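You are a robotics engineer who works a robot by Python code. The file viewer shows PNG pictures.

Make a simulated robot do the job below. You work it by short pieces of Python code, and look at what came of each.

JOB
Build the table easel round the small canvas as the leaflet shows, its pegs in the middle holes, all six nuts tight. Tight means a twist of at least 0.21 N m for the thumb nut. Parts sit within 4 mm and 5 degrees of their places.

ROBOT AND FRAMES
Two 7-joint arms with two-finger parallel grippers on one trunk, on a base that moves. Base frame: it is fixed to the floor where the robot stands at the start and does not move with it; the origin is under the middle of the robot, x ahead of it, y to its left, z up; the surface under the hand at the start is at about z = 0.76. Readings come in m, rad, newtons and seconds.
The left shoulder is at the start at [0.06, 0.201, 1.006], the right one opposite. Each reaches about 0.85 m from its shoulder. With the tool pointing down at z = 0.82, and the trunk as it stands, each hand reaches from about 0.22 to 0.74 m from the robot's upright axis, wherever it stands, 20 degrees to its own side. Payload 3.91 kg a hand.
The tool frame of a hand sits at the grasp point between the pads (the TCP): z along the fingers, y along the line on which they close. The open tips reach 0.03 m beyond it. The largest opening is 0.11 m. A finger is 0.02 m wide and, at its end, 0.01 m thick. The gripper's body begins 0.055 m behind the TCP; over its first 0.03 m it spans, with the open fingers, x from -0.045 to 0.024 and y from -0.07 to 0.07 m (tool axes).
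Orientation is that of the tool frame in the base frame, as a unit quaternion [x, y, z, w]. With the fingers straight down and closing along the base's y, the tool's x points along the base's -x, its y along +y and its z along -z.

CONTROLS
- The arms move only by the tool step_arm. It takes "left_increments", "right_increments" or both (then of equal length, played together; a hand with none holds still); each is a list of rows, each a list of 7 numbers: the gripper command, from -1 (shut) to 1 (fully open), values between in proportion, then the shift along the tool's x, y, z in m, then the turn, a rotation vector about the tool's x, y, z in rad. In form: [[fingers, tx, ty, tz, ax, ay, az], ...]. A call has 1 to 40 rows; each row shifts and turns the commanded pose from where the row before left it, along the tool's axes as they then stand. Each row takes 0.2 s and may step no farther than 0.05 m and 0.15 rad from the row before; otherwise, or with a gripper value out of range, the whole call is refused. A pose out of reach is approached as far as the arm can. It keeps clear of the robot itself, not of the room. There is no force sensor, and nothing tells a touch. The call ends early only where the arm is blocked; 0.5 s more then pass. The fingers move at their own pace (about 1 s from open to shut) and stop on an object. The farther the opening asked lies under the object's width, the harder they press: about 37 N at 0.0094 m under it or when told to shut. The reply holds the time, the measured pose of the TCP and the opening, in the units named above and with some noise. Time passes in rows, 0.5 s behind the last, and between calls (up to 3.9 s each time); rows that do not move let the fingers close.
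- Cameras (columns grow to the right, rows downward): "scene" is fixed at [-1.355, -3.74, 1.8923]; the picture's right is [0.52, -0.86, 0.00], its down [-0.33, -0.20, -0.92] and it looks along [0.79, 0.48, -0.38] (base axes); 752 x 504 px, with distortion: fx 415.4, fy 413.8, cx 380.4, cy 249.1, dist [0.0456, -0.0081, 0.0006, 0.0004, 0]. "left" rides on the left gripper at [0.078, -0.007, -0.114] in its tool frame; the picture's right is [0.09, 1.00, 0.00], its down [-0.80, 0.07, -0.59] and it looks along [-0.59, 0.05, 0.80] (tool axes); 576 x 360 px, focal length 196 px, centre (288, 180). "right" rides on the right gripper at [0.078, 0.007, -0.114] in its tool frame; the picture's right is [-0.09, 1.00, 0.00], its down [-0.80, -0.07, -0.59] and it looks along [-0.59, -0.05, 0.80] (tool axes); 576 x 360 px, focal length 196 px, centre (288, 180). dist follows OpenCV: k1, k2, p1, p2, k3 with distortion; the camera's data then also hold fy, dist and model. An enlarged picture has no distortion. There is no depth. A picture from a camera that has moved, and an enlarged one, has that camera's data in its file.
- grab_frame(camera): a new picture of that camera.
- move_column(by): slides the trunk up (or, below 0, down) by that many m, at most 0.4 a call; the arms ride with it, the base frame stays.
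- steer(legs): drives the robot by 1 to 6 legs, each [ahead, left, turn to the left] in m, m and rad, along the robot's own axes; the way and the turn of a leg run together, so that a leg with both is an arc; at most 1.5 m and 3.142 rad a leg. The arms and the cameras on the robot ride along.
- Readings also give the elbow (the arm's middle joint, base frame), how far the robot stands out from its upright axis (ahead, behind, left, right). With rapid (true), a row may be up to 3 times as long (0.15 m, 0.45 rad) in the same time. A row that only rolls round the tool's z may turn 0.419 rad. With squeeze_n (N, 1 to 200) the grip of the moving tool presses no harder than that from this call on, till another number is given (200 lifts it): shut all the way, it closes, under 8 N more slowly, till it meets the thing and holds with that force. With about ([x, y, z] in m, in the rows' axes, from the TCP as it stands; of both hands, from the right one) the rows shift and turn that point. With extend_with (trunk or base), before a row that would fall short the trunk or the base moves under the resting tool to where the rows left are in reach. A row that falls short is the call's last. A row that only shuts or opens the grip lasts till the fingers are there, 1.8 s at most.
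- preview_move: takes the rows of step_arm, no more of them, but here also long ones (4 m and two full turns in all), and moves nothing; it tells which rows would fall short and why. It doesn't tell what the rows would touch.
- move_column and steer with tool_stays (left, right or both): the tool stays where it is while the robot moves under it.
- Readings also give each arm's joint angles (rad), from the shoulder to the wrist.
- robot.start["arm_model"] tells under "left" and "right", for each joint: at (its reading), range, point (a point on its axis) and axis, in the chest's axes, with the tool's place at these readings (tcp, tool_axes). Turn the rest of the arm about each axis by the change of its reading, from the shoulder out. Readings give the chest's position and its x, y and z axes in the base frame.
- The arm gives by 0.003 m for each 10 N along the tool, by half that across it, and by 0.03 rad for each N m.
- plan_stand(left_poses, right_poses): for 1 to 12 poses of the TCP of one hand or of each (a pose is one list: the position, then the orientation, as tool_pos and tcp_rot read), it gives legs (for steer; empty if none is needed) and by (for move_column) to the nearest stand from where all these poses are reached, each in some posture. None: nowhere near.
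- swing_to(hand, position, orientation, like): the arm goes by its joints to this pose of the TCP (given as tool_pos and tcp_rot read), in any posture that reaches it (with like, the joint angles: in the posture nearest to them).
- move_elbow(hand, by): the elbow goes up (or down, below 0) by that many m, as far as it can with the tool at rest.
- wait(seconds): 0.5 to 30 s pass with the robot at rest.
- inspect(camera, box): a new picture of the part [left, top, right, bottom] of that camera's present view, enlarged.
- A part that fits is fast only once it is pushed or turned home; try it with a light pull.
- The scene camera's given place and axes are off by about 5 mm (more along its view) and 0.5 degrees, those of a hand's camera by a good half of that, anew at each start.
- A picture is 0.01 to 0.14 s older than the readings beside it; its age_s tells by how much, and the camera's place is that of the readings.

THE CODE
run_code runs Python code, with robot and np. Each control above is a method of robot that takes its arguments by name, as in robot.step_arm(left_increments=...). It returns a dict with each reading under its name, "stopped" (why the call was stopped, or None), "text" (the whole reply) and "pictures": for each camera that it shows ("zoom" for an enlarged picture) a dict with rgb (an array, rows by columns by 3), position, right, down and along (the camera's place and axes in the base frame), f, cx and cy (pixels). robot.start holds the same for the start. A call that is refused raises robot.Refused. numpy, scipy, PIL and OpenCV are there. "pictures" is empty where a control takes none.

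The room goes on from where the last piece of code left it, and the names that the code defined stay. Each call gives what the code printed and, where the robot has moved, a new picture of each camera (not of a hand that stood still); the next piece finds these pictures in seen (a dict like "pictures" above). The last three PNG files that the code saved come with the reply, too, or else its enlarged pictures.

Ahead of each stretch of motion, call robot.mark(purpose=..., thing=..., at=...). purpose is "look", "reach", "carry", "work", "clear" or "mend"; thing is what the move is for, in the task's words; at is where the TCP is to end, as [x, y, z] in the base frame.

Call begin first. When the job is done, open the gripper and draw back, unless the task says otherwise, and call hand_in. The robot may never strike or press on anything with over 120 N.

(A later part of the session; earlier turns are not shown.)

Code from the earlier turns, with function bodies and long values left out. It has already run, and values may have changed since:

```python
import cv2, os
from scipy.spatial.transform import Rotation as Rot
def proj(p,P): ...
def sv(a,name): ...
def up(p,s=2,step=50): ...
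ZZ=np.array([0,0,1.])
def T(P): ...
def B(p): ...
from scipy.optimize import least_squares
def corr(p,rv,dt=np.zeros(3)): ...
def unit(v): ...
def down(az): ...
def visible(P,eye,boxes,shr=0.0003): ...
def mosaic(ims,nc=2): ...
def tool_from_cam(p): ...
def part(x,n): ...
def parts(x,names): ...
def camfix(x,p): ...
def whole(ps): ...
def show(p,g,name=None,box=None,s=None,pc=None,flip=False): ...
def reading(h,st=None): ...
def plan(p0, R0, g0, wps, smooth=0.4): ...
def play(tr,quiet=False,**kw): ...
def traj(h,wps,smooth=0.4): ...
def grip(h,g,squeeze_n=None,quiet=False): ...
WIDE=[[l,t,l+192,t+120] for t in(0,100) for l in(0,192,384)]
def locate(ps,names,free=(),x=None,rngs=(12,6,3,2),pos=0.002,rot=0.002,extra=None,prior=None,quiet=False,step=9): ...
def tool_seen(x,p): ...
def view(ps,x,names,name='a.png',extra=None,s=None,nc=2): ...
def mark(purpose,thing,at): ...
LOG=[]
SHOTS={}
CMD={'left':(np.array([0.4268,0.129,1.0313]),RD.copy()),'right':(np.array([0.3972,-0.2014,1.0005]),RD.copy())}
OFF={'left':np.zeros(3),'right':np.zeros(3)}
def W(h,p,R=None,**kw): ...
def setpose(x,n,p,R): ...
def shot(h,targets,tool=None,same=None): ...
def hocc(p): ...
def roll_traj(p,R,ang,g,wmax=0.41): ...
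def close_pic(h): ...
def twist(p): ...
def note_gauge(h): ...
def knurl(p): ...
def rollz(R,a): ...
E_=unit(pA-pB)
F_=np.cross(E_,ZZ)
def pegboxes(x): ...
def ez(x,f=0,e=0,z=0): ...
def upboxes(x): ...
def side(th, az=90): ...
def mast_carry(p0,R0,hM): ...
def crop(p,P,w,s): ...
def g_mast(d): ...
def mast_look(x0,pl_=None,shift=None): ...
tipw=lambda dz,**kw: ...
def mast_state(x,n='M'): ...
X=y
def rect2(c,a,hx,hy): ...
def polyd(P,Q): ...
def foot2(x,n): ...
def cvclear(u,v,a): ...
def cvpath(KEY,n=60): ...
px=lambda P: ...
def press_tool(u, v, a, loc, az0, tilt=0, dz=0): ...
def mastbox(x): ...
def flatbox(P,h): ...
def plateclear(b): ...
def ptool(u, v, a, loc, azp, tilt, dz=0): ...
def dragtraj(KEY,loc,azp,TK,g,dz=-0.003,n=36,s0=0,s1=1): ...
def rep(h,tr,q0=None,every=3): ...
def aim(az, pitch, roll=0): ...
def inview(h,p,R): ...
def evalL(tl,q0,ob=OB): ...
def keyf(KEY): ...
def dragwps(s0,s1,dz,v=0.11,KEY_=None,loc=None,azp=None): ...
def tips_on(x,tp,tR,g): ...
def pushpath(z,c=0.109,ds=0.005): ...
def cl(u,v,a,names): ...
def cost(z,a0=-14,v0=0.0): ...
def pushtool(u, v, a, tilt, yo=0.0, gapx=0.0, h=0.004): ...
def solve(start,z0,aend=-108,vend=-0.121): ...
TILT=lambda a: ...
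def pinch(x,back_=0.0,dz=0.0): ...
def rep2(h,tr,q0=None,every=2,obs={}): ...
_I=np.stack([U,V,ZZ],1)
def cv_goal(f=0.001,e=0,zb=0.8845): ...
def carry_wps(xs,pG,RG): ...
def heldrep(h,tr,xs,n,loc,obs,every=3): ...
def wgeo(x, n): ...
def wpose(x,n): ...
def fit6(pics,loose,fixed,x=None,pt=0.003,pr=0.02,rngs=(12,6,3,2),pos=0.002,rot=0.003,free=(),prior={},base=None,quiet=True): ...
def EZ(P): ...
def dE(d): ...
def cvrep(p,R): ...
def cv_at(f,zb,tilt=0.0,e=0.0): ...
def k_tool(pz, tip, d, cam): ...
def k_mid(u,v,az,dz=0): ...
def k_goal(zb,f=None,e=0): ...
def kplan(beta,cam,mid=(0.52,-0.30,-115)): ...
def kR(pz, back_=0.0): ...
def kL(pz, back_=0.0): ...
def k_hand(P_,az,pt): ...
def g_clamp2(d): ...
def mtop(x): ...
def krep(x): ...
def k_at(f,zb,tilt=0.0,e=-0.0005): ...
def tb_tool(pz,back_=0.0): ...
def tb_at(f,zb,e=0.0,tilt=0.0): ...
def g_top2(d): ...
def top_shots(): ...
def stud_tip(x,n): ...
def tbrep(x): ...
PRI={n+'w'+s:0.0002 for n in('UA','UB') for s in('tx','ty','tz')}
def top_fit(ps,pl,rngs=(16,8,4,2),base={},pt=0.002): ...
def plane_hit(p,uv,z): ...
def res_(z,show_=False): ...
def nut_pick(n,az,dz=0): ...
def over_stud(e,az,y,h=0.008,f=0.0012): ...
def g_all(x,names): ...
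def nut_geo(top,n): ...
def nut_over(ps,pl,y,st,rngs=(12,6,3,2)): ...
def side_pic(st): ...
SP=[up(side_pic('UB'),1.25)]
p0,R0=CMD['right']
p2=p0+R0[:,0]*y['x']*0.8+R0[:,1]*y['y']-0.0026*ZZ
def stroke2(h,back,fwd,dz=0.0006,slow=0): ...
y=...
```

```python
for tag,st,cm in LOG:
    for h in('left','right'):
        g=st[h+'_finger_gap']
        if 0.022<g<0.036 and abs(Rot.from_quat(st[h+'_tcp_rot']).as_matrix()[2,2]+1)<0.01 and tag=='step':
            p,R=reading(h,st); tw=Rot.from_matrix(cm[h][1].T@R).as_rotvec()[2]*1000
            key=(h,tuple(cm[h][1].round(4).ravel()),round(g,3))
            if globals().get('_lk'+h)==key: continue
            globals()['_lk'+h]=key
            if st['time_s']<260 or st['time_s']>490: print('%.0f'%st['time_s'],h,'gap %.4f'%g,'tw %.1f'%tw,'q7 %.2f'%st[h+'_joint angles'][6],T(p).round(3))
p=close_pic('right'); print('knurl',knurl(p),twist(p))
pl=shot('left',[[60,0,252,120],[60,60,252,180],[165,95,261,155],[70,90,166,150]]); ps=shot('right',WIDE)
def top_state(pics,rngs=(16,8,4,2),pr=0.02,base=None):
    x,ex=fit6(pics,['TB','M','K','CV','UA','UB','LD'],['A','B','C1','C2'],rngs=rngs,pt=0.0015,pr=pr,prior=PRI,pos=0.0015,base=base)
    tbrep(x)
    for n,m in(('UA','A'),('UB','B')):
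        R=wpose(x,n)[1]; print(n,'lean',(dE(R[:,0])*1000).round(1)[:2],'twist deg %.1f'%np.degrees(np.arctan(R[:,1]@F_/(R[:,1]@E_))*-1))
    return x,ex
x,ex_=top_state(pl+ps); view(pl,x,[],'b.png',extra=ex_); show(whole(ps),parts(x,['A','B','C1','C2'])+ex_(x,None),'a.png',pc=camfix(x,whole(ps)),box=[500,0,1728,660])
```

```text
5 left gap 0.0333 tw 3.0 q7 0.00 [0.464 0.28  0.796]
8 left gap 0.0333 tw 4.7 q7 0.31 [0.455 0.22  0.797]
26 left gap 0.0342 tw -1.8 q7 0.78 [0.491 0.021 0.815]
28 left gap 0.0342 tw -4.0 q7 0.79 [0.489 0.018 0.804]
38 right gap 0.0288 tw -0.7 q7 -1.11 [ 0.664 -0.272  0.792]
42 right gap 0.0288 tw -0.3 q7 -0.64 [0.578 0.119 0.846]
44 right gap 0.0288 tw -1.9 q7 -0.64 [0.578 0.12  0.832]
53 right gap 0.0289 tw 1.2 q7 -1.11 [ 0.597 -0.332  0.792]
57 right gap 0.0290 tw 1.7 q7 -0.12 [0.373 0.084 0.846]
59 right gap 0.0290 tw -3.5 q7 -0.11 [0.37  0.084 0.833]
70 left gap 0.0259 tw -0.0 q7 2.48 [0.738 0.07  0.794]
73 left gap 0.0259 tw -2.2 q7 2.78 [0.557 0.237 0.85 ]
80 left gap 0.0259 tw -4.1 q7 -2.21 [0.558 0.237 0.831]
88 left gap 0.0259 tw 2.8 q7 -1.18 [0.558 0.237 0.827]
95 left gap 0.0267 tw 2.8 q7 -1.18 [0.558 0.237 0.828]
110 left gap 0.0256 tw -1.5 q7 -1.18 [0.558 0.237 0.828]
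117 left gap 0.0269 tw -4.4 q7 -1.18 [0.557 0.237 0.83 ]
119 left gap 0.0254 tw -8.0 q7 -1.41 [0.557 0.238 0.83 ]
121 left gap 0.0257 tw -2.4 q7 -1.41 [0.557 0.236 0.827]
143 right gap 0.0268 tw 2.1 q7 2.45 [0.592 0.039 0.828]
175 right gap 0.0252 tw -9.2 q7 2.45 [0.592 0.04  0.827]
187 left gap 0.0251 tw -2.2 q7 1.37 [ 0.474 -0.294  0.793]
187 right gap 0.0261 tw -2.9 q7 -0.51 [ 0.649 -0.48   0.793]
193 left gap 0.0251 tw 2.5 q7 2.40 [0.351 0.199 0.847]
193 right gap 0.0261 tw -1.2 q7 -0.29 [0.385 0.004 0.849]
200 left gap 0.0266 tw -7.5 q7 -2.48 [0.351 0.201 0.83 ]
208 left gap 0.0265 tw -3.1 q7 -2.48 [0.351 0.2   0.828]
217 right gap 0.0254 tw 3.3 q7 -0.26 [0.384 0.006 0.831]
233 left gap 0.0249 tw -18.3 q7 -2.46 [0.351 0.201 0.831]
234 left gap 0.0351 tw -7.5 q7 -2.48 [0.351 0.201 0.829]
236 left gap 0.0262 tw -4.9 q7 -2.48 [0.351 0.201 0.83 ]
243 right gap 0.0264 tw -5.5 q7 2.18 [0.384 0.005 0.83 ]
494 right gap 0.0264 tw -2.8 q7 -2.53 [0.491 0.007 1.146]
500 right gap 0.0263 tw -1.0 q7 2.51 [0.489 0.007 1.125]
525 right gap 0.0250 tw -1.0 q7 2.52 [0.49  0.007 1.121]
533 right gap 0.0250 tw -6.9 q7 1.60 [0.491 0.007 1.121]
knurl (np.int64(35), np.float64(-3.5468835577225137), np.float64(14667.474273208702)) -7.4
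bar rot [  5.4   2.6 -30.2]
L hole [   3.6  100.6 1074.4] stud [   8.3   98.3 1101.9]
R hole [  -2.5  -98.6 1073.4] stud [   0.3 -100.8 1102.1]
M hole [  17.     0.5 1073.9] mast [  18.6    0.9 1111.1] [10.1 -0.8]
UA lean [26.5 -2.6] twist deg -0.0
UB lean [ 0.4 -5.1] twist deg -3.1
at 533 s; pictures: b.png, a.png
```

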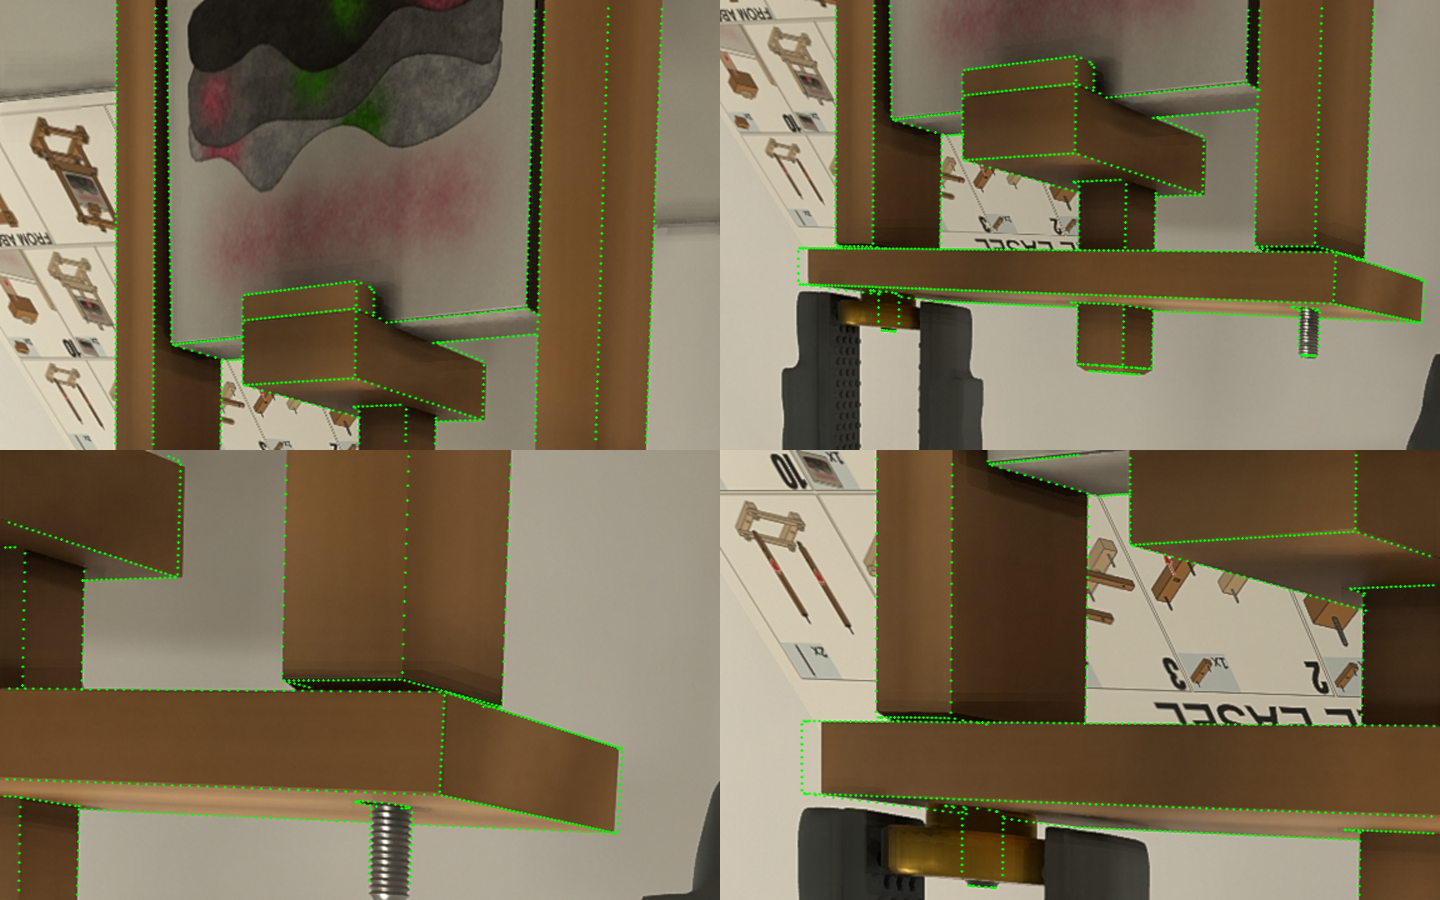

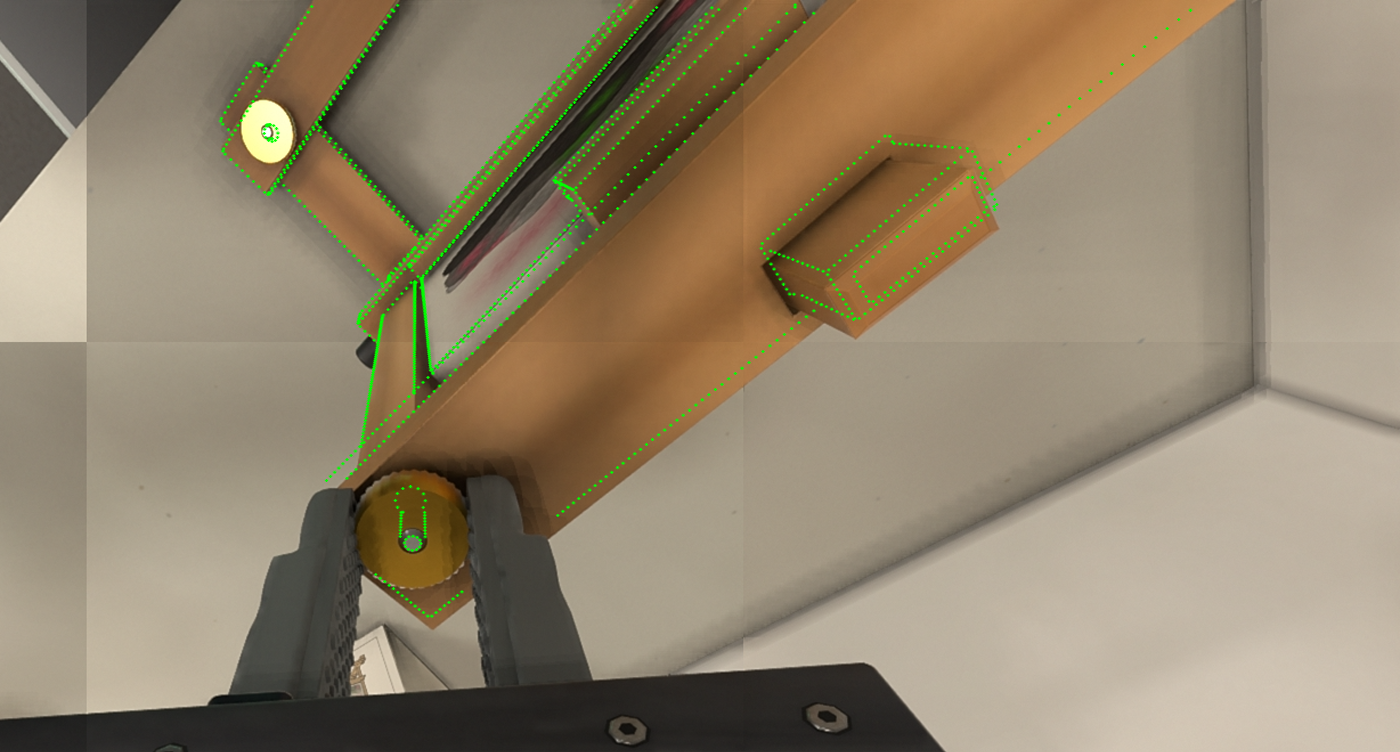

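```python
p0,R0=CMD['right']
r=play({'right':[(p0,rollz(R0,a),0.0) for a in(0.09,0.18,0.26)]})
y=note_gauge('right'); p=close_pic('right'); print('knurl',knurl(p),twist(p),[twist(close_pic('right')) for _ in range(3)])
SP.append(up(side_pic('UB'),1.25)); sv(mosaic(SP[-2:],2),'b.png')
```

```text
right t=534.2 T [0.4911 0.0061 1.1206] err mm [ 0.8  1.6 -1.5] rot mrad [-1.7  7.3 12.6] gap 0.025 q [-0.51  0.66  0.34  1.56 -0.47  1.26  1.85]
   nut top in tool mm [ 0.5 -0.1 18.5] STUD TIP 1.10 mm twist mrad -11.2
knurl (np.int64(35), np.float64(-3.4736970469776844), np.float64(12843.31186065042)) -11.2 [-11.2, -11.2, -11.2]
at 534 s; pictures: scene, right, a.png, b.png
```

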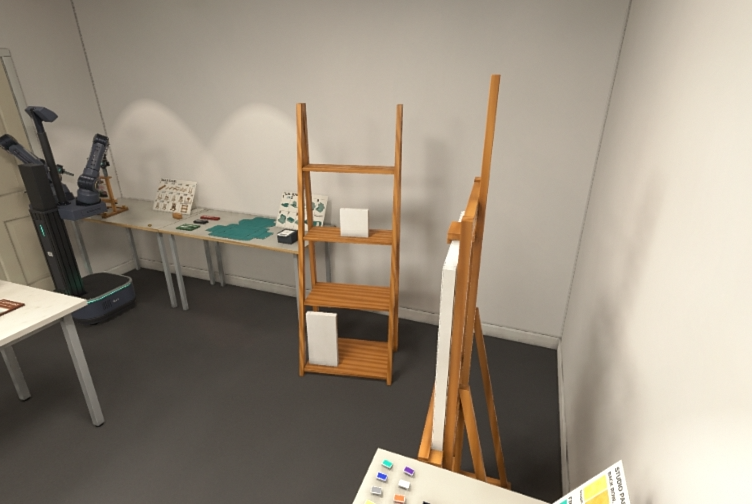

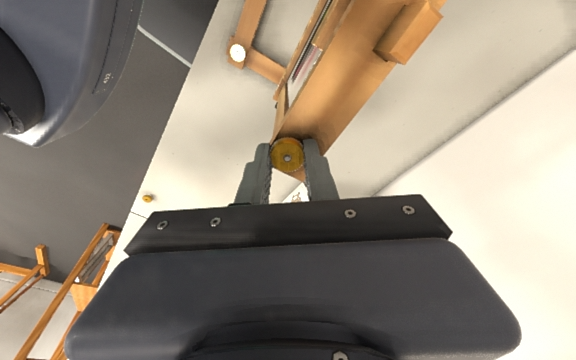

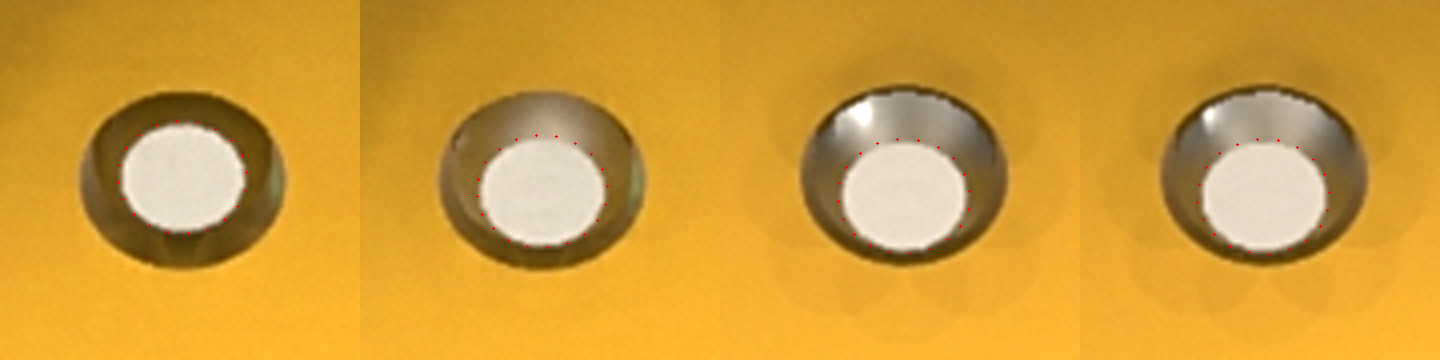

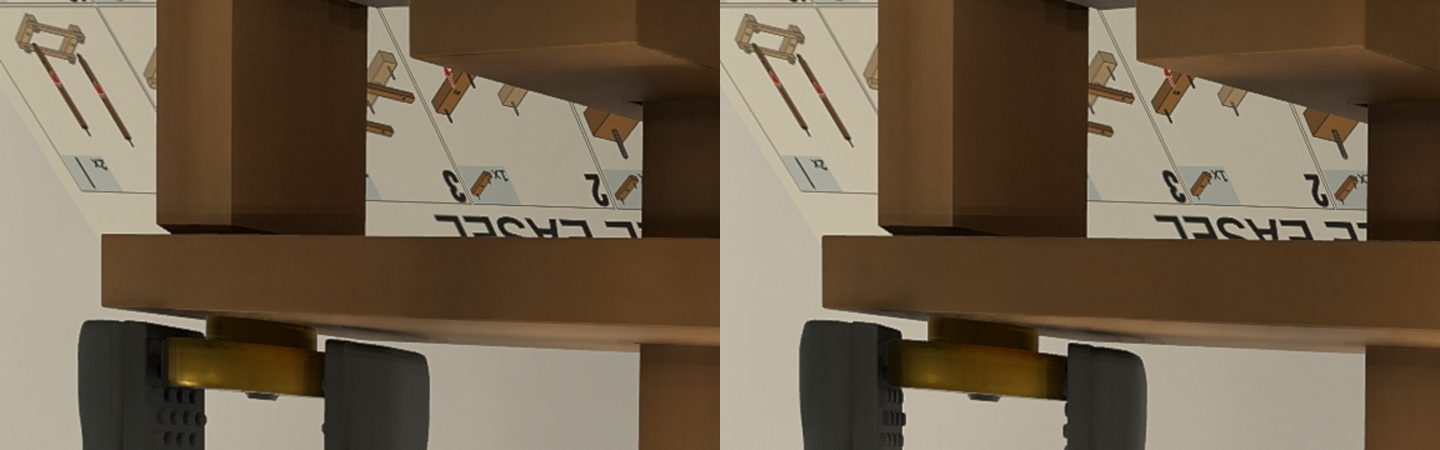

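```python
def yaw_img(h='right'):
    ps=shot(h,WIDE); x=locate(ps,['A','B','C1','C2'],rot=0.02,pos=0.003,quiet=True,extra=lambda x,p:parts(X,['TB','CV','LD','UA','UB','M','K']).occ()); tp,tR=tool_seen(x,ps[0])
    return ps,Rot.from_matrix(ps[0]['cmd'][1].T@tR).as_rotvec()*1000
def rel_rot(pa,pb,boxes=None):
    # camera rotation between two shots from far features (floor, table, leaflet), in the tool's axes
    A_=whole(pa); B_=whole(pb); ga=cv2.cvtColor(A_['rgb'],cv2.COLOR_RGB2GRAY); gb=cv2.cvtColor(B_['rgb'],cv2.COLOR_RGB2GRAY)
    m=np.zeros_like(ga); m[10:570]=255
    for bx in boxes or []: m[bx[1]:bx[3],bx[0]:bx[2]]=0
    pts=cv2.goodFeaturesToTrack(ga,400,0.01,8,mask=m); q,st,er=cv2.calcOpticalFlowPyrLK(ga,gb,pts,None,winSize=(25,25)); ok=st[:,0]==1
    return A_,pts[ok,0],q[ok,0]
pa,ra=yaw_img(); mark('clear','thumb nut',CMD['right'][0]+0.04*ZZ)
r=grip('right',0.038)
pb,rb=yaw_img(); print('seen rot before',ra.round(1),'after',rb.round(1),'raw',twist(pa[0]),twist(pb[0]))
pl=shot('left',[[60,0,252,120],[60,60,252,180],[165,95,261,155],[70,90,166,150]])
x,ex_=top_state(pl+pb,pr=0.012); view(pl,x,[],'b.png',extra=ex_); show(whole(pb),parts(x,['A','B','C1','C2'])+ex_(x,None),'a.png',pc=camfix(x,whole(pb)),box=[300,0,1528,660])
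```

```text
right t=535.6 T [0.4909 0.0063 1.1213] err mm [ 0.5  1.8 -0.8] rot mrad [-0.7  9.1  1.9] gap 0.0382 q [-0.51  0.66  0.34  1.55 -0.47  1.27  1.85]
seen rot before [  6.5   2.9 -10.5] after [ 7.8  3.5 -1.6] raw -11.2 -0.8
bar rot [ 5.4 -4.9 -4.4]
L hole [   1.7   98.9 1074. ] stud [   2.4   98.3 1101.9]
R hole [   0.8 -100.3 1072.9] stud [  -0.1 -100.1 1102.2]
M hole [  17.7   -0.8 1073.6] mast [  18.2   -0.4 1112.5] [ 9.5 -5.8]
UA lean [ 7.9 -2.7] twist deg 0.1
UB lean [-0.8 -3. ] twist deg -1.3
at 536 s; pictures: scene, right, b.png, a.png
```

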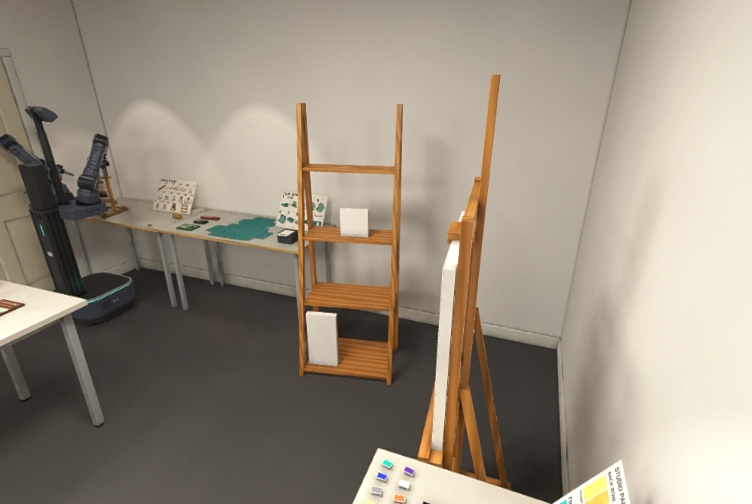

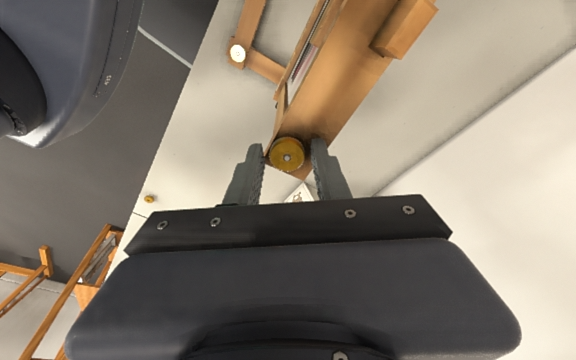

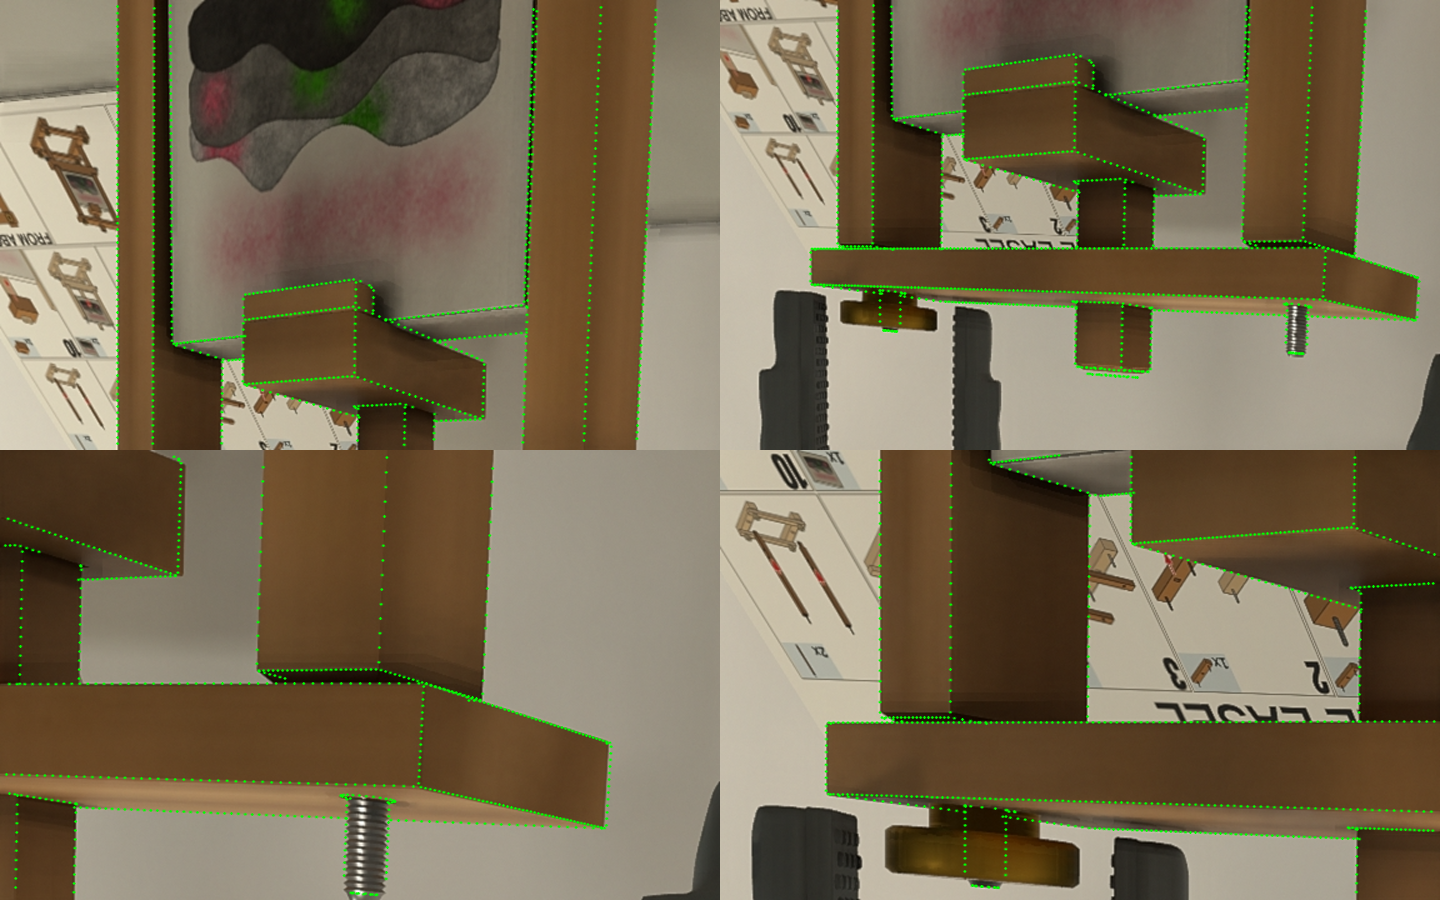

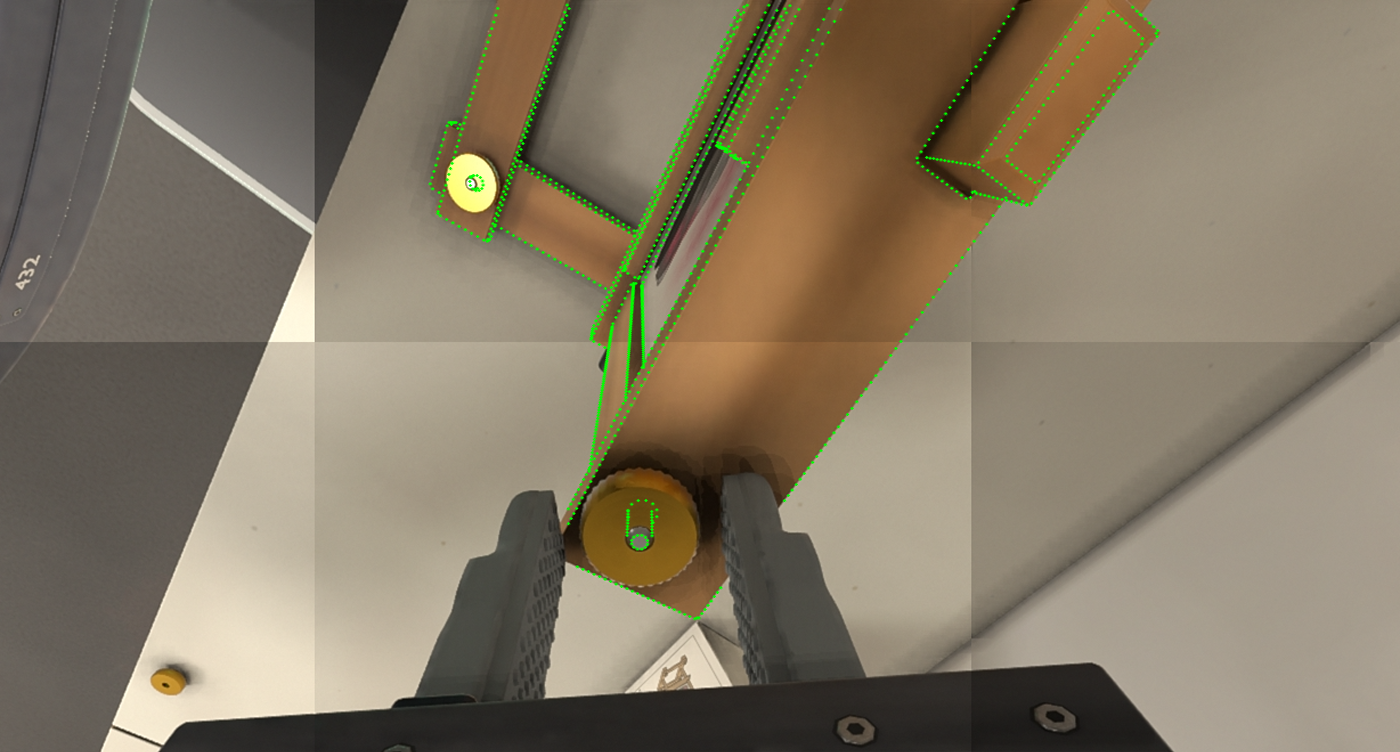

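```python
mark('work','thumb nut',CMD['right'][0])
p0,R0=CMD['right']; k0=knurl(close_pic('right'))
r=play({'right':[(p0,R0,0.0)]+[(p0,rollz(R0,a),0.0) for a in(0.11,0.21,0.29)]})
y=note_gauge('right'); print('knurl',k0,knurl(close_pic('right')))
pa,ra=yaw_img(); mark('clear','thumb nut',CMD['right'][0]+0.04*ZZ)
r=grip('right',0.04)
pb,rb=yaw_img(); print('seen rot before',ra.round(1),'after',rb.round(1),'raw',twist(pa[0]),twist(pb[0]))
pl=shot('left',[[60,0,252,120],[60,60,252,180],[165,95,261,155],[70,90,166,150]])
x,ex_=top_state(pl+pb,pr=0.012); view(pl,x,[],'b.png',extra=ex_)
```

```text
right t=537.2 T [0.4905 0.0061 1.1217] err mm [ 0.2  1.6 -0.4] rot mrad [-2.7  6.  12.7] gap 0.0251 q [-0.56  0.65  0.27  1.56 -0.43  1.25  2.1 ]
   nut top in tool mm [ 0.3 -0.  19.9] STUD TIP 1.10 mm twist mrad -9.8
knurl (np.int64(35), np.float64(4.513871938504542), np.float64(11898.735422882033)) (np.int64(35), np.float64(-4.892336445747814), np.float64(10868.513044597305))
right t=538.0 T [0.4908 0.0081 1.1214] err mm [ 0.4  3.6 -0.7] rot mrad [-1.5  7.5  1.1] gap 0.0402 q [-0.56  0.65  0.27  1.56 -0.43  1.25  2.12]
seen rot before [  7.6  -0.4 -14.3] after [ 9.5  1.3 -5.4] raw -9.8 -2.1
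bar rot [  5.2  -6.  -11.7]
L hole [   3.2   98.6 1074. ] stud [   3.7   98.2 1101.9]
R hole [   0.9 -100.7 1072.9] stud [   0.  -100.6 1102.2]
M hole [  18.5   -1.2 1073.6] mast [  18.2    0.6 1111.1] [10.2 -1.4]
UA lean [11.8 -2.9] twist deg 0.0
UB lean [-0.5 -4.4] twist deg -1.3
at 538 s; pictures: scene, right, a.png, b.png
```

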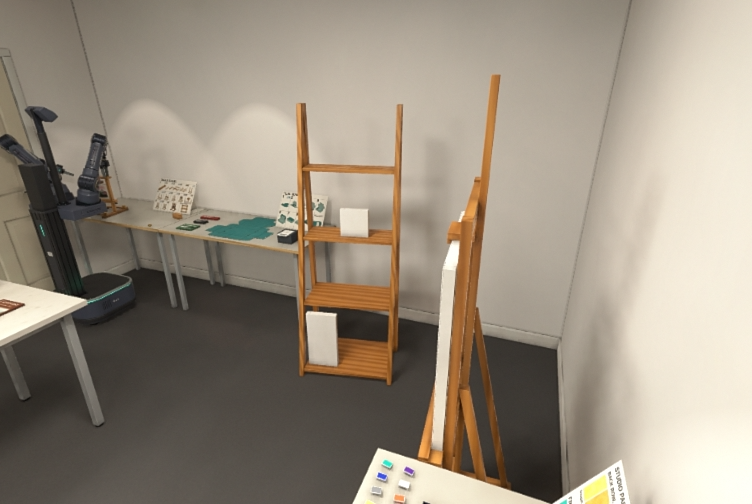

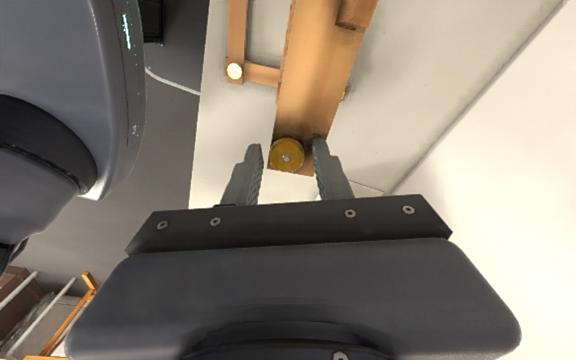

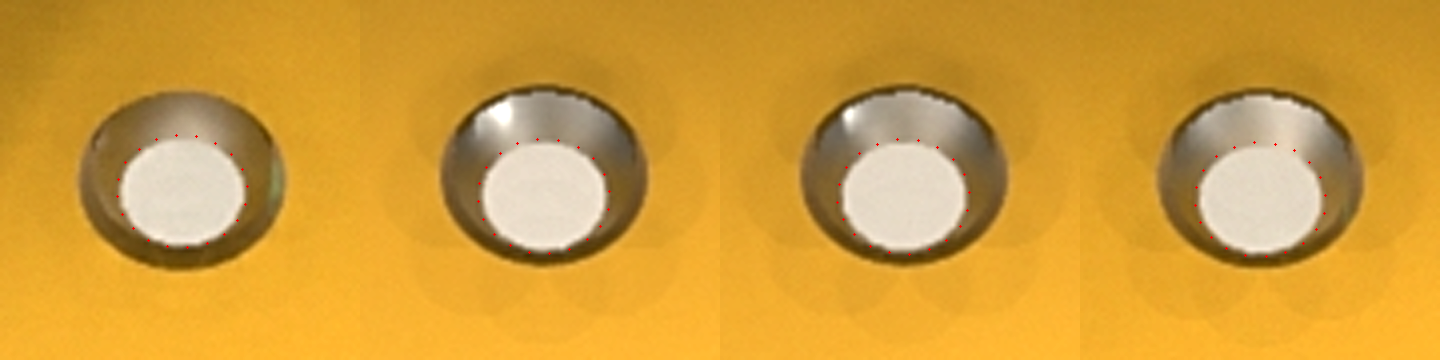

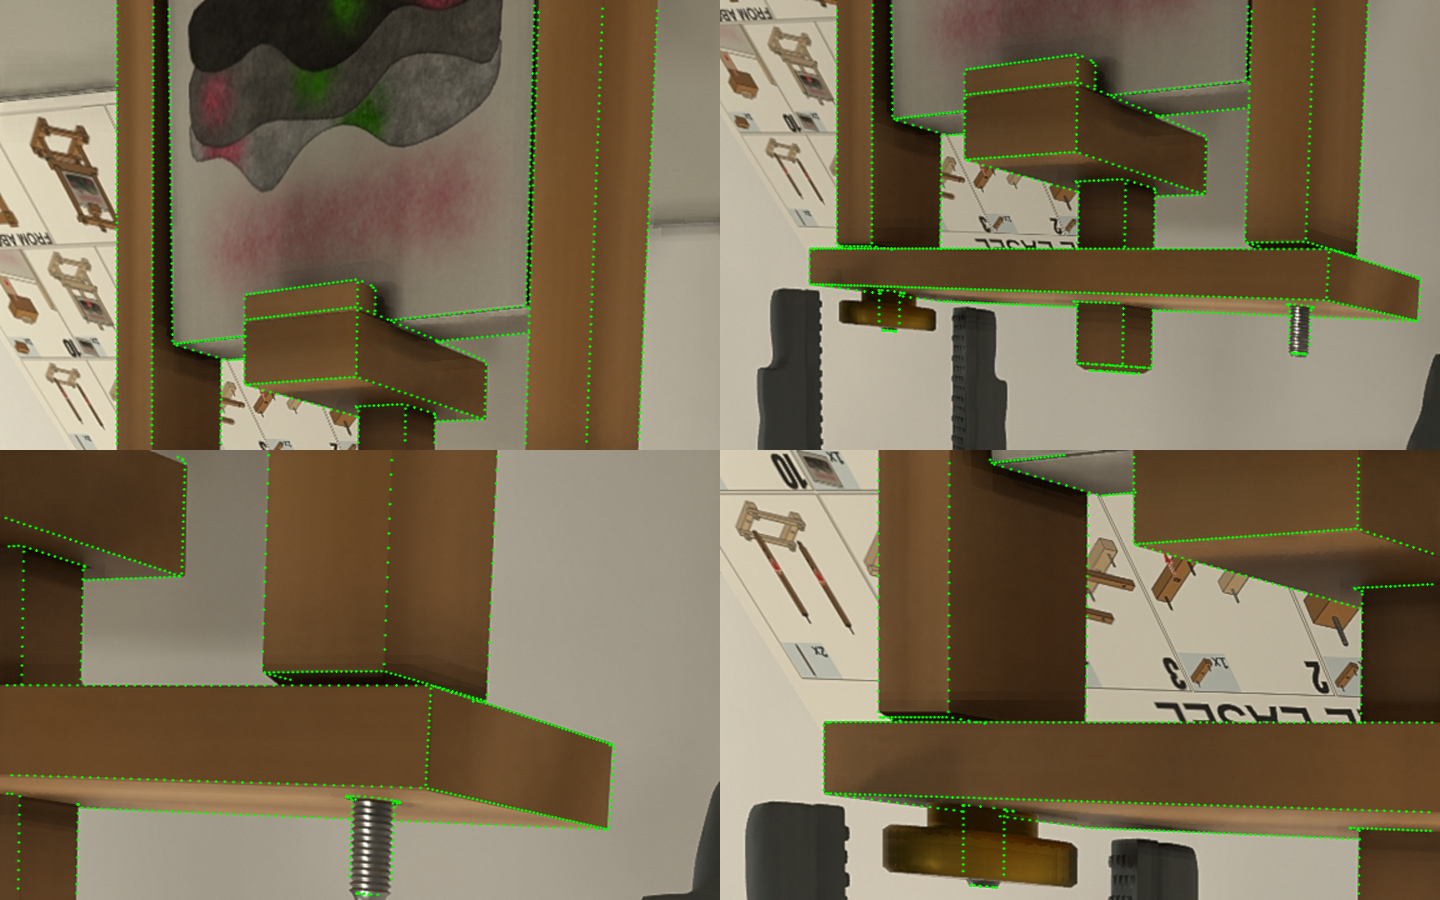

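```python
def springback(pa,pb,dbg=None):
    A_,a,b=rel_rot(pa,pb); P=[];Q=[]
    occ=hocc(A_)+parts(X,['TB','CV','LD','UA','UB','M','K']).box; occ=[(c,R,h+0.012) for c,R,h in occ]
    for u,w in zip(a,b):
        d=unit(A_['along']+(u[0]+.5-A_['cx'])/A_['f']*A_['right']+(u[1]+.5-A_['cy'])/A_['f']*A_['down']); o=A_['position']
        if min(abs(u[0]-576),abs(u[0]-1152),abs(u[1]-300))<16 or d[2]>-0.05: continue
        t=(0.77-o[2])/d[2]; Pt=T(o+t*d)
        if Pt[0]<0.313:
            t2=(0.93-o[2])/d[2]; P2=T(o+t2*d)
            if P2[0]<0.29 and -0.32<P2[1]<0.25: continue
            t=min((0.3-o[2])/d[2],1.5)
        elif Pt[0]>0.9 or Pt[1]>0.43: t=min(t,0.6)
        Pw=o+t*d
        if visible(Pw[None],o,occ)[0]: P.append(Pw); Q.append(w+.5)
    P=np.array(P); Q=np.array(Q); tR=tool_from_cam(A_)[1]
    f=lambda z:np.r_[(proj(corr(A_,tR@z[:3],z[3:]),P)[0]-Q).ravel()/0.3,z[3:]/0.0015]
    o=least_squares(f,np.zeros(6),loss='cauchy',x_scale=0.001); C=np.linalg.inv(o.jac.T@o.jac)
    print(len(P),'rot (tool axes) mrad',(o.x[:3]*1000).round(1),'+-',(np.sqrt(np.diag(C))[:3]*1000).round(1),'shift mm',(o.x[3:]*1000).round(1),'med',np.median(abs(f(o.x)[:-3]*0.3)).round(2))
    return o.x[2]*1000
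ks=[k for k in SHOTS if len(SHOTS[k])==6 and SHOTS[k][0]['hand']=='right'][-6:]
print([(k,SHOTS[k][0]['gap']) for k in ks])
springback(SHOTS[ks[-4]],SHOTS[ks[-3]]); springback(pa,pb)
# the same for the base nuts
kk=[k for k in SHOTS if len(SHOTS[k])>=6]
for k1,k2 in zip(kk[:-1],kk[1:]):
    a,b=SHOTS[k1][0],SHOTS[k2][0]
    if a['hand']==b['hand'] and a['gap']<0.028 and 0.033<b['gap']<0.045 and np.allclose(a['cmd'][1],b['cmd'][1],atol=1e-6) and int(k1[1:])<150: print(k1,k2,a['hand'],twist(a),twist(b))
```

```text
[('s295', 0.0455), ('s316', 0.025), ('s323', 0.025), ('s324', 0.0382), ('s329', 0.0251), ('s330', 0.0402)]
109 rot (tool axes) mrad [ 0.8 -2.4  8.4] +- [0.2 0.3 0.2] shift mm [-0.5  1.1 -0.1] med 0.87
50 rot (tool axes) mrad [-1.6 -0.7 11.3] +- [0.6 1.1 1.2] shift mm [-0.3  1.6  2.1] med 0.32
s47 s50 left -10.3 0.2
s64 s66 right -7.5 3.2
s83 s84 left -18.8 -5.6
s92 s93 right -7.9 -2.7
at 538 s; pictures: none, as the robot has not moved
```

```python
def springback0(pa,pb):
    pa=[p for p in pa if abs(p['f']-588.3)<2][:6]; pb=[p for p in pb if abs(p['f']-588.3)<2][:6]
    A_,a,b=rel_rot(pa,pb); P=[];Q=[]; occ=[(c,R,h+0.004) for c,R,h in hocc(A_)]
    for u,w in zip(a,b):
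        d=unit(A_['along']+(u[0]+.5-A_['cx'])/A_['f']*A_['right']+(u[1]+.5-A_['cy'])/A_['f']*A_['down']); o=A_['position']
        if min(abs(u[0]-576),abs(u[0]-1152),abs(u[1]-300))<16 or d[2]>-0.05: continue
        t=min((0.775-o[2])/d[2],0.8); Pw=o+t*d
        if T(Pw)[0]<0.313: Pw=o+min((0.2-o[2])/d[2],1.5)*d
        if visible(Pw[None],o,occ)[0] and np.linalg.norm((Pw-A_['cmd'][0])[:2])>0.035: P.append(Pw); Q.append(w+.5)
    P=np.array(P); Q=np.array(Q); tR=tool_from_cam(A_)[1]
    f=lambda z:np.r_[(proj(corr(A_,tR@z[:3],z[3:]),P)[0]-Q).ravel()/0.3,z[3:]/0.0015]
    o=least_squares(f,np.zeros(6),loss='cauchy',x_scale=0.001); C=np.linalg.inv(o.jac.T@o.jac)
    print(len(P),'rot mrad',(o.x[:3]*1000).round(1),'+-',(np.sqrt(np.diag(C))[:3]*1000).round(1),'shift',(o.x[3:]*1000).round(1),'med',np.median(abs(f(o.x)[:-3]*0.3)).round(2))
for k1,k2 in(('s47','s50'),('s64','s66'),('s83','s84'),('s92','s93')):
    print(k1,T(SHOTS[k1][0]['cmd'][0]).round(3),end=' '); springback0(SHOTS[k1],SHOTS[k2])
for i in range(84,100):
    p=SHOTS.get('s%d'%i)
    if p: print(i,p[0]['hand'],len(p),p[0]['gap'],T(p[0]['cmd'][0]).round(3),round(np.degrees(np.arctan2(*T(p[0]['cmd'][1][:,0])[1::-1]))),twist(p[0]) if 'raw' in p[0] else '')
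```

```text
s47 [0.557 0.236 0.828] 227 rot mrad [ 0.7 -1.  10.3] +- [0.1 0.3 0.1] shift [ 1.2 -0.3  0. ] med 0.19
s64 [0.594 0.039 0.827] 108 rot mrad [  0.2 -14.4  12. ] +- [0.6 2.  0.3] shift [ 2.   1.4 -1.1] med 10.2
s83 [0.349 0.2   0.829] 48 rot mrad [ 1.4 -2.1  2.9] +- [0.3 0.7 0.3] shift [-0.6  0.2 -1.2] med 5.52
s92 [0.385 0.006 0.827] 134 rot mrad [-0.1  0.4  2.8] +- [0.1 0.2 0.2] shift [0.3 0.3 0.5] med 0.58
84 left 6 0.0351 [0.349 0.2   0.829] 34 -5.6
85 left 1 0.0351 [0.349 0.2   0.829] 34 -5.6
86 right 1 0.0255 [0.385 0.006 0.83 ] -80 5.9
87 right 1 0.0264 [0.385 0.006 0.827] 108 -5.5
88 right 1 0.0262 [0.385 0.006 0.827] 108 2.5
89 right 1 0.0261 [0.385 0.006 0.827] 108 2.1
90 right 1 0.0248 [0.385 0.006 0.827] 108 -3.4
91 right 1 0.0247 [0.385 0.006 0.827] 108 -7.9
92 right 6 0.0247 [0.385 0.006 0.827] 108 -7.9
93 right 6 0.0381 [0.385 0.006 0.827] 108 -2.7
94 right 1 0.0381 [0.385 0.006 0.827] 108 -2.7
95 right 1 0.0381 [0.385 0.006 0.827] 108 -2.7
96 right 6 0.0253 [0.385 0.006 0.827] 82 -16.0
97 right 1 0.0253 [0.385 0.006 0.827] 82 -16.0
98 right 1 0.0253 [0.385 0.006 0.827] 82 -16.0
99 left 6 0.0416 [0.71  0.369 0.826] 13 -3.1
at 538 s; pictures: none, as the robot has not moved
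```

```python
for n in('TB','M','K','CV'): setpose(X,n,*wpose(x,n))
XS=x; stL=stud_tip(x,'UA'); print(EZ(stL))
OB=upboxes(X)+pegboxes(X)+mastbox(X)+part(X,'LD').box+part(X,'CV').box+part(X,'K').box+part(X,'TB').box+[(ez(X,0,-0.1,1.094),_I,np.array([0.013,0.013,0.008]))]
p0,R0=CMD['right']; az0=np.degrees(np.arctan2(*T(R0[:,0])[1::-1])); print(az0)
h0=nut_pick('N4',245,0.028); OFF['right']=B([-0.0015,0.002,0.0005])-B([0,0,0])
wp=[dict(p=p0+0.03*ZZ,v=0.12),W('right',ez(X,-0.005,-0.19,1.15),down(az0+25)),W('right',B([0.41,-0.42,0.96]),down(205),g=0.045),W('right',h0[0]+0.02*ZZ,down(242)),W('right',*h0,v=0.12)]
tr=traj('right',wp); qs=rep2('right',tr,every=3,obs=dict(ob=OB))
s0=(ez(X,0.003,0.0985,1.143),down(60))
t2=plan(*nut_pick('N4',245),0.0,[dict(p=nut_pick('N4',245,0.05)[0],R=down(252)),dict(p=B([0.45,-0.28,1.10]),R=down(325)),dict(p=ez(X,0,-0.15,1.175),R=down(0)),dict(p=s0[0]+0.03*ZZ-0.02*E_,R=down(55)),dict(p=s0[0],R=s0[1],v=0.1)]); q2=rep2('right',t2,qs[-1],every=3,obs=dict(ob=OB))
mark('reach','thumb nut',nut_pick('N4',245)[0])
r=play({'right':tr})
ps=shot('right',WIDE+[[240,105,336,165]])
x=locate(ps,['N4'],rngs=(24,16,8,4,2),pos=0.003,rot=0.001,step=5)
tp,tR=tool_seen(x,ps[0]); print('seen-cmd',T(tp-CMD['right'][0])*1000); view(ps[-1:],x,['N4'],'a.png')
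```

```text
[0.0037 0.0982 1.1019]
115.63990135892821
0 [0.49  0.005 1.128] e0.000 dq0.01 [-0.56  0.64  0.27  1.55 -0.43  1.26  2.11] pl 0.229 fing/0 ob 0.004 fing/13
3 [ 0.495 -0.039  1.151] e0.000 dq0.16 [-0.46  0.54  0.31  1.59 -0.43  1.31  1.83] pl 0.248 fing/0 ob 0.022 fing/13
6 [ 0.489 -0.126  1.127] e0.000 dq0.16 [-0.23  0.39  0.35  1.8  -0.46  1.21  1.33] pl 0.233 fing/0 ob 0.079 fing/12
9 [ 0.464 -0.223  1.072] e0.000 dq0.19 [ 0.04  0.25  0.32  2.05 -0.5   1.01  0.8 ] pl 0.202 fing/1 ob 0.154 hous/12
12 [ 0.438 -0.321  1.017] e0.000 dq0.21 [ 0.33  0.21  0.22  2.18 -0.56  0.8   0.19] pl 0.177 fing/2 ob 0.244 hous/12
15 [ 0.412 -0.417  0.96 ] e0.000 dq0.21 [ 0.63  0.29  0.13  2.17 -0.62  0.6  -0.44] pl 0.153 hous/2 ob 0.342 hous/12
18 [ 0.375 -0.49   0.89 ] e0.000 dq0.18 [ 0.92  0.46  0.11  2.09 -0.74  0.42 -0.99] pl 0.171 hous/2 ob 0.343 upper/12
21 [ 0.348 -0.539  0.826] e0.000 dq0.05 [ 1.11  0.65  0.13  1.97 -0.87  0.33 -1.34] pl 0.205 hous/2 ob 0.343 upper/12
22 [ 0.348 -0.539  0.82 ] e0.000 dq0.02 [ 1.11  0.67  0.12  1.96 -0.88  0.32 -1.35] pl 0.205 hous/2 ob 0.343 upper/12
0 [ 0.347 -0.537  0.803] e0.000 dq0.05 [ 1.08  0.72  0.08  1.94 -0.92  0.29 -1.32] pl 0.203 wrist/2 ob 0.343 upper/12
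3 [ 0.364 -0.493  0.887] e0.000 dq0.08 [ 1.09  0.47  0.28  2.11 -0.89  0.46 -1.55] pl 0.178 hous/2 ob 0.343 upper/12
6 [ 0.396 -0.414  0.966] e0.000 dq0.08 [ 0.99  0.27  0.51  2.21 -0.75  0.66 -1.77] pl 0.152 box/2 ob 0.343 upper/12
9 [ 0.428 -0.336  1.044] e0.000 dq0.09 [ 0.84  0.14  0.74  2.16 -0.57  0.92 -2.  ] pl 0.171 fing/2 ob 0.263 hous/12
12 [ 0.456 -0.249  1.11 ] e0.000 dq0.09 [ 0.62  0.2   0.92  2.01 -0.54  1.18 -2.06] pl 0.214 fing/1 ob 0.189 hous/12
15 [ 0.477 -0.141  1.144] e0.000 dq0.12 [ 0.26  0.46  0.99  1.81 -0.65  1.38 -1.94] pl 0.242 fing/0 ob 0.105 fing/12
18 [ 0.494 -0.035  1.173] e0.000 dq0.10 [-0.07  0.71  0.99  1.53 -0.75  1.56 -2.  ] pl 0.276 fing/0 ob 0.042 fing/13
21 [0.481 0.058 1.174] e0.000 dq0.09 [-0.31  0.91  1.    1.34 -0.84  1.64 -2.23] pl 0.263 fing/0 ob 0.039 fing/6
24 [0.466 0.15  1.173] e0.000 dq0.12 [-0.55  1.11  1.01  1.05 -0.94  1.72 -2.56] pl 0.258 fing/1 ob 0.037 fing/6
27 [0.458 0.2   1.147] e0.000 dq0.03 [-0.66  1.24  1.    0.91 -1.    1.71 -2.77] pl 0.242 fing/2 ob 0.018 fing/1
28 [0.458 0.203 1.143] e0.000 dq0.01 [-0.66  1.24  1.    0.91 -1.01  1.71 -2.78] pl 0.239 fing/2 ob 0.014 fing/1
right t=543.6 T [ 0.3487 -0.5384  0.8223] err mm [0.7 0.2 1.8] rot mrad [-4.3  1.8  1.5] gap 0.0444 q [ 1.09  0.66  0.1   1.96 -0.88  0.32 -1.34]
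fit n=171 med|r|=0.30 in1px=0.96 s332rx=0.0001(0.0005) s332ry=-0.0001(0.0005) s332rz=-0.0000(0.0005) s332tx=0.0011(0.0001) s332ty=0.0004(0.0001) s332tz=0.0010(0.0002)
seen-cmd [-0.3442  2.2089  1.495 ]
at 544 s; pictures: scene, right, a.png
```

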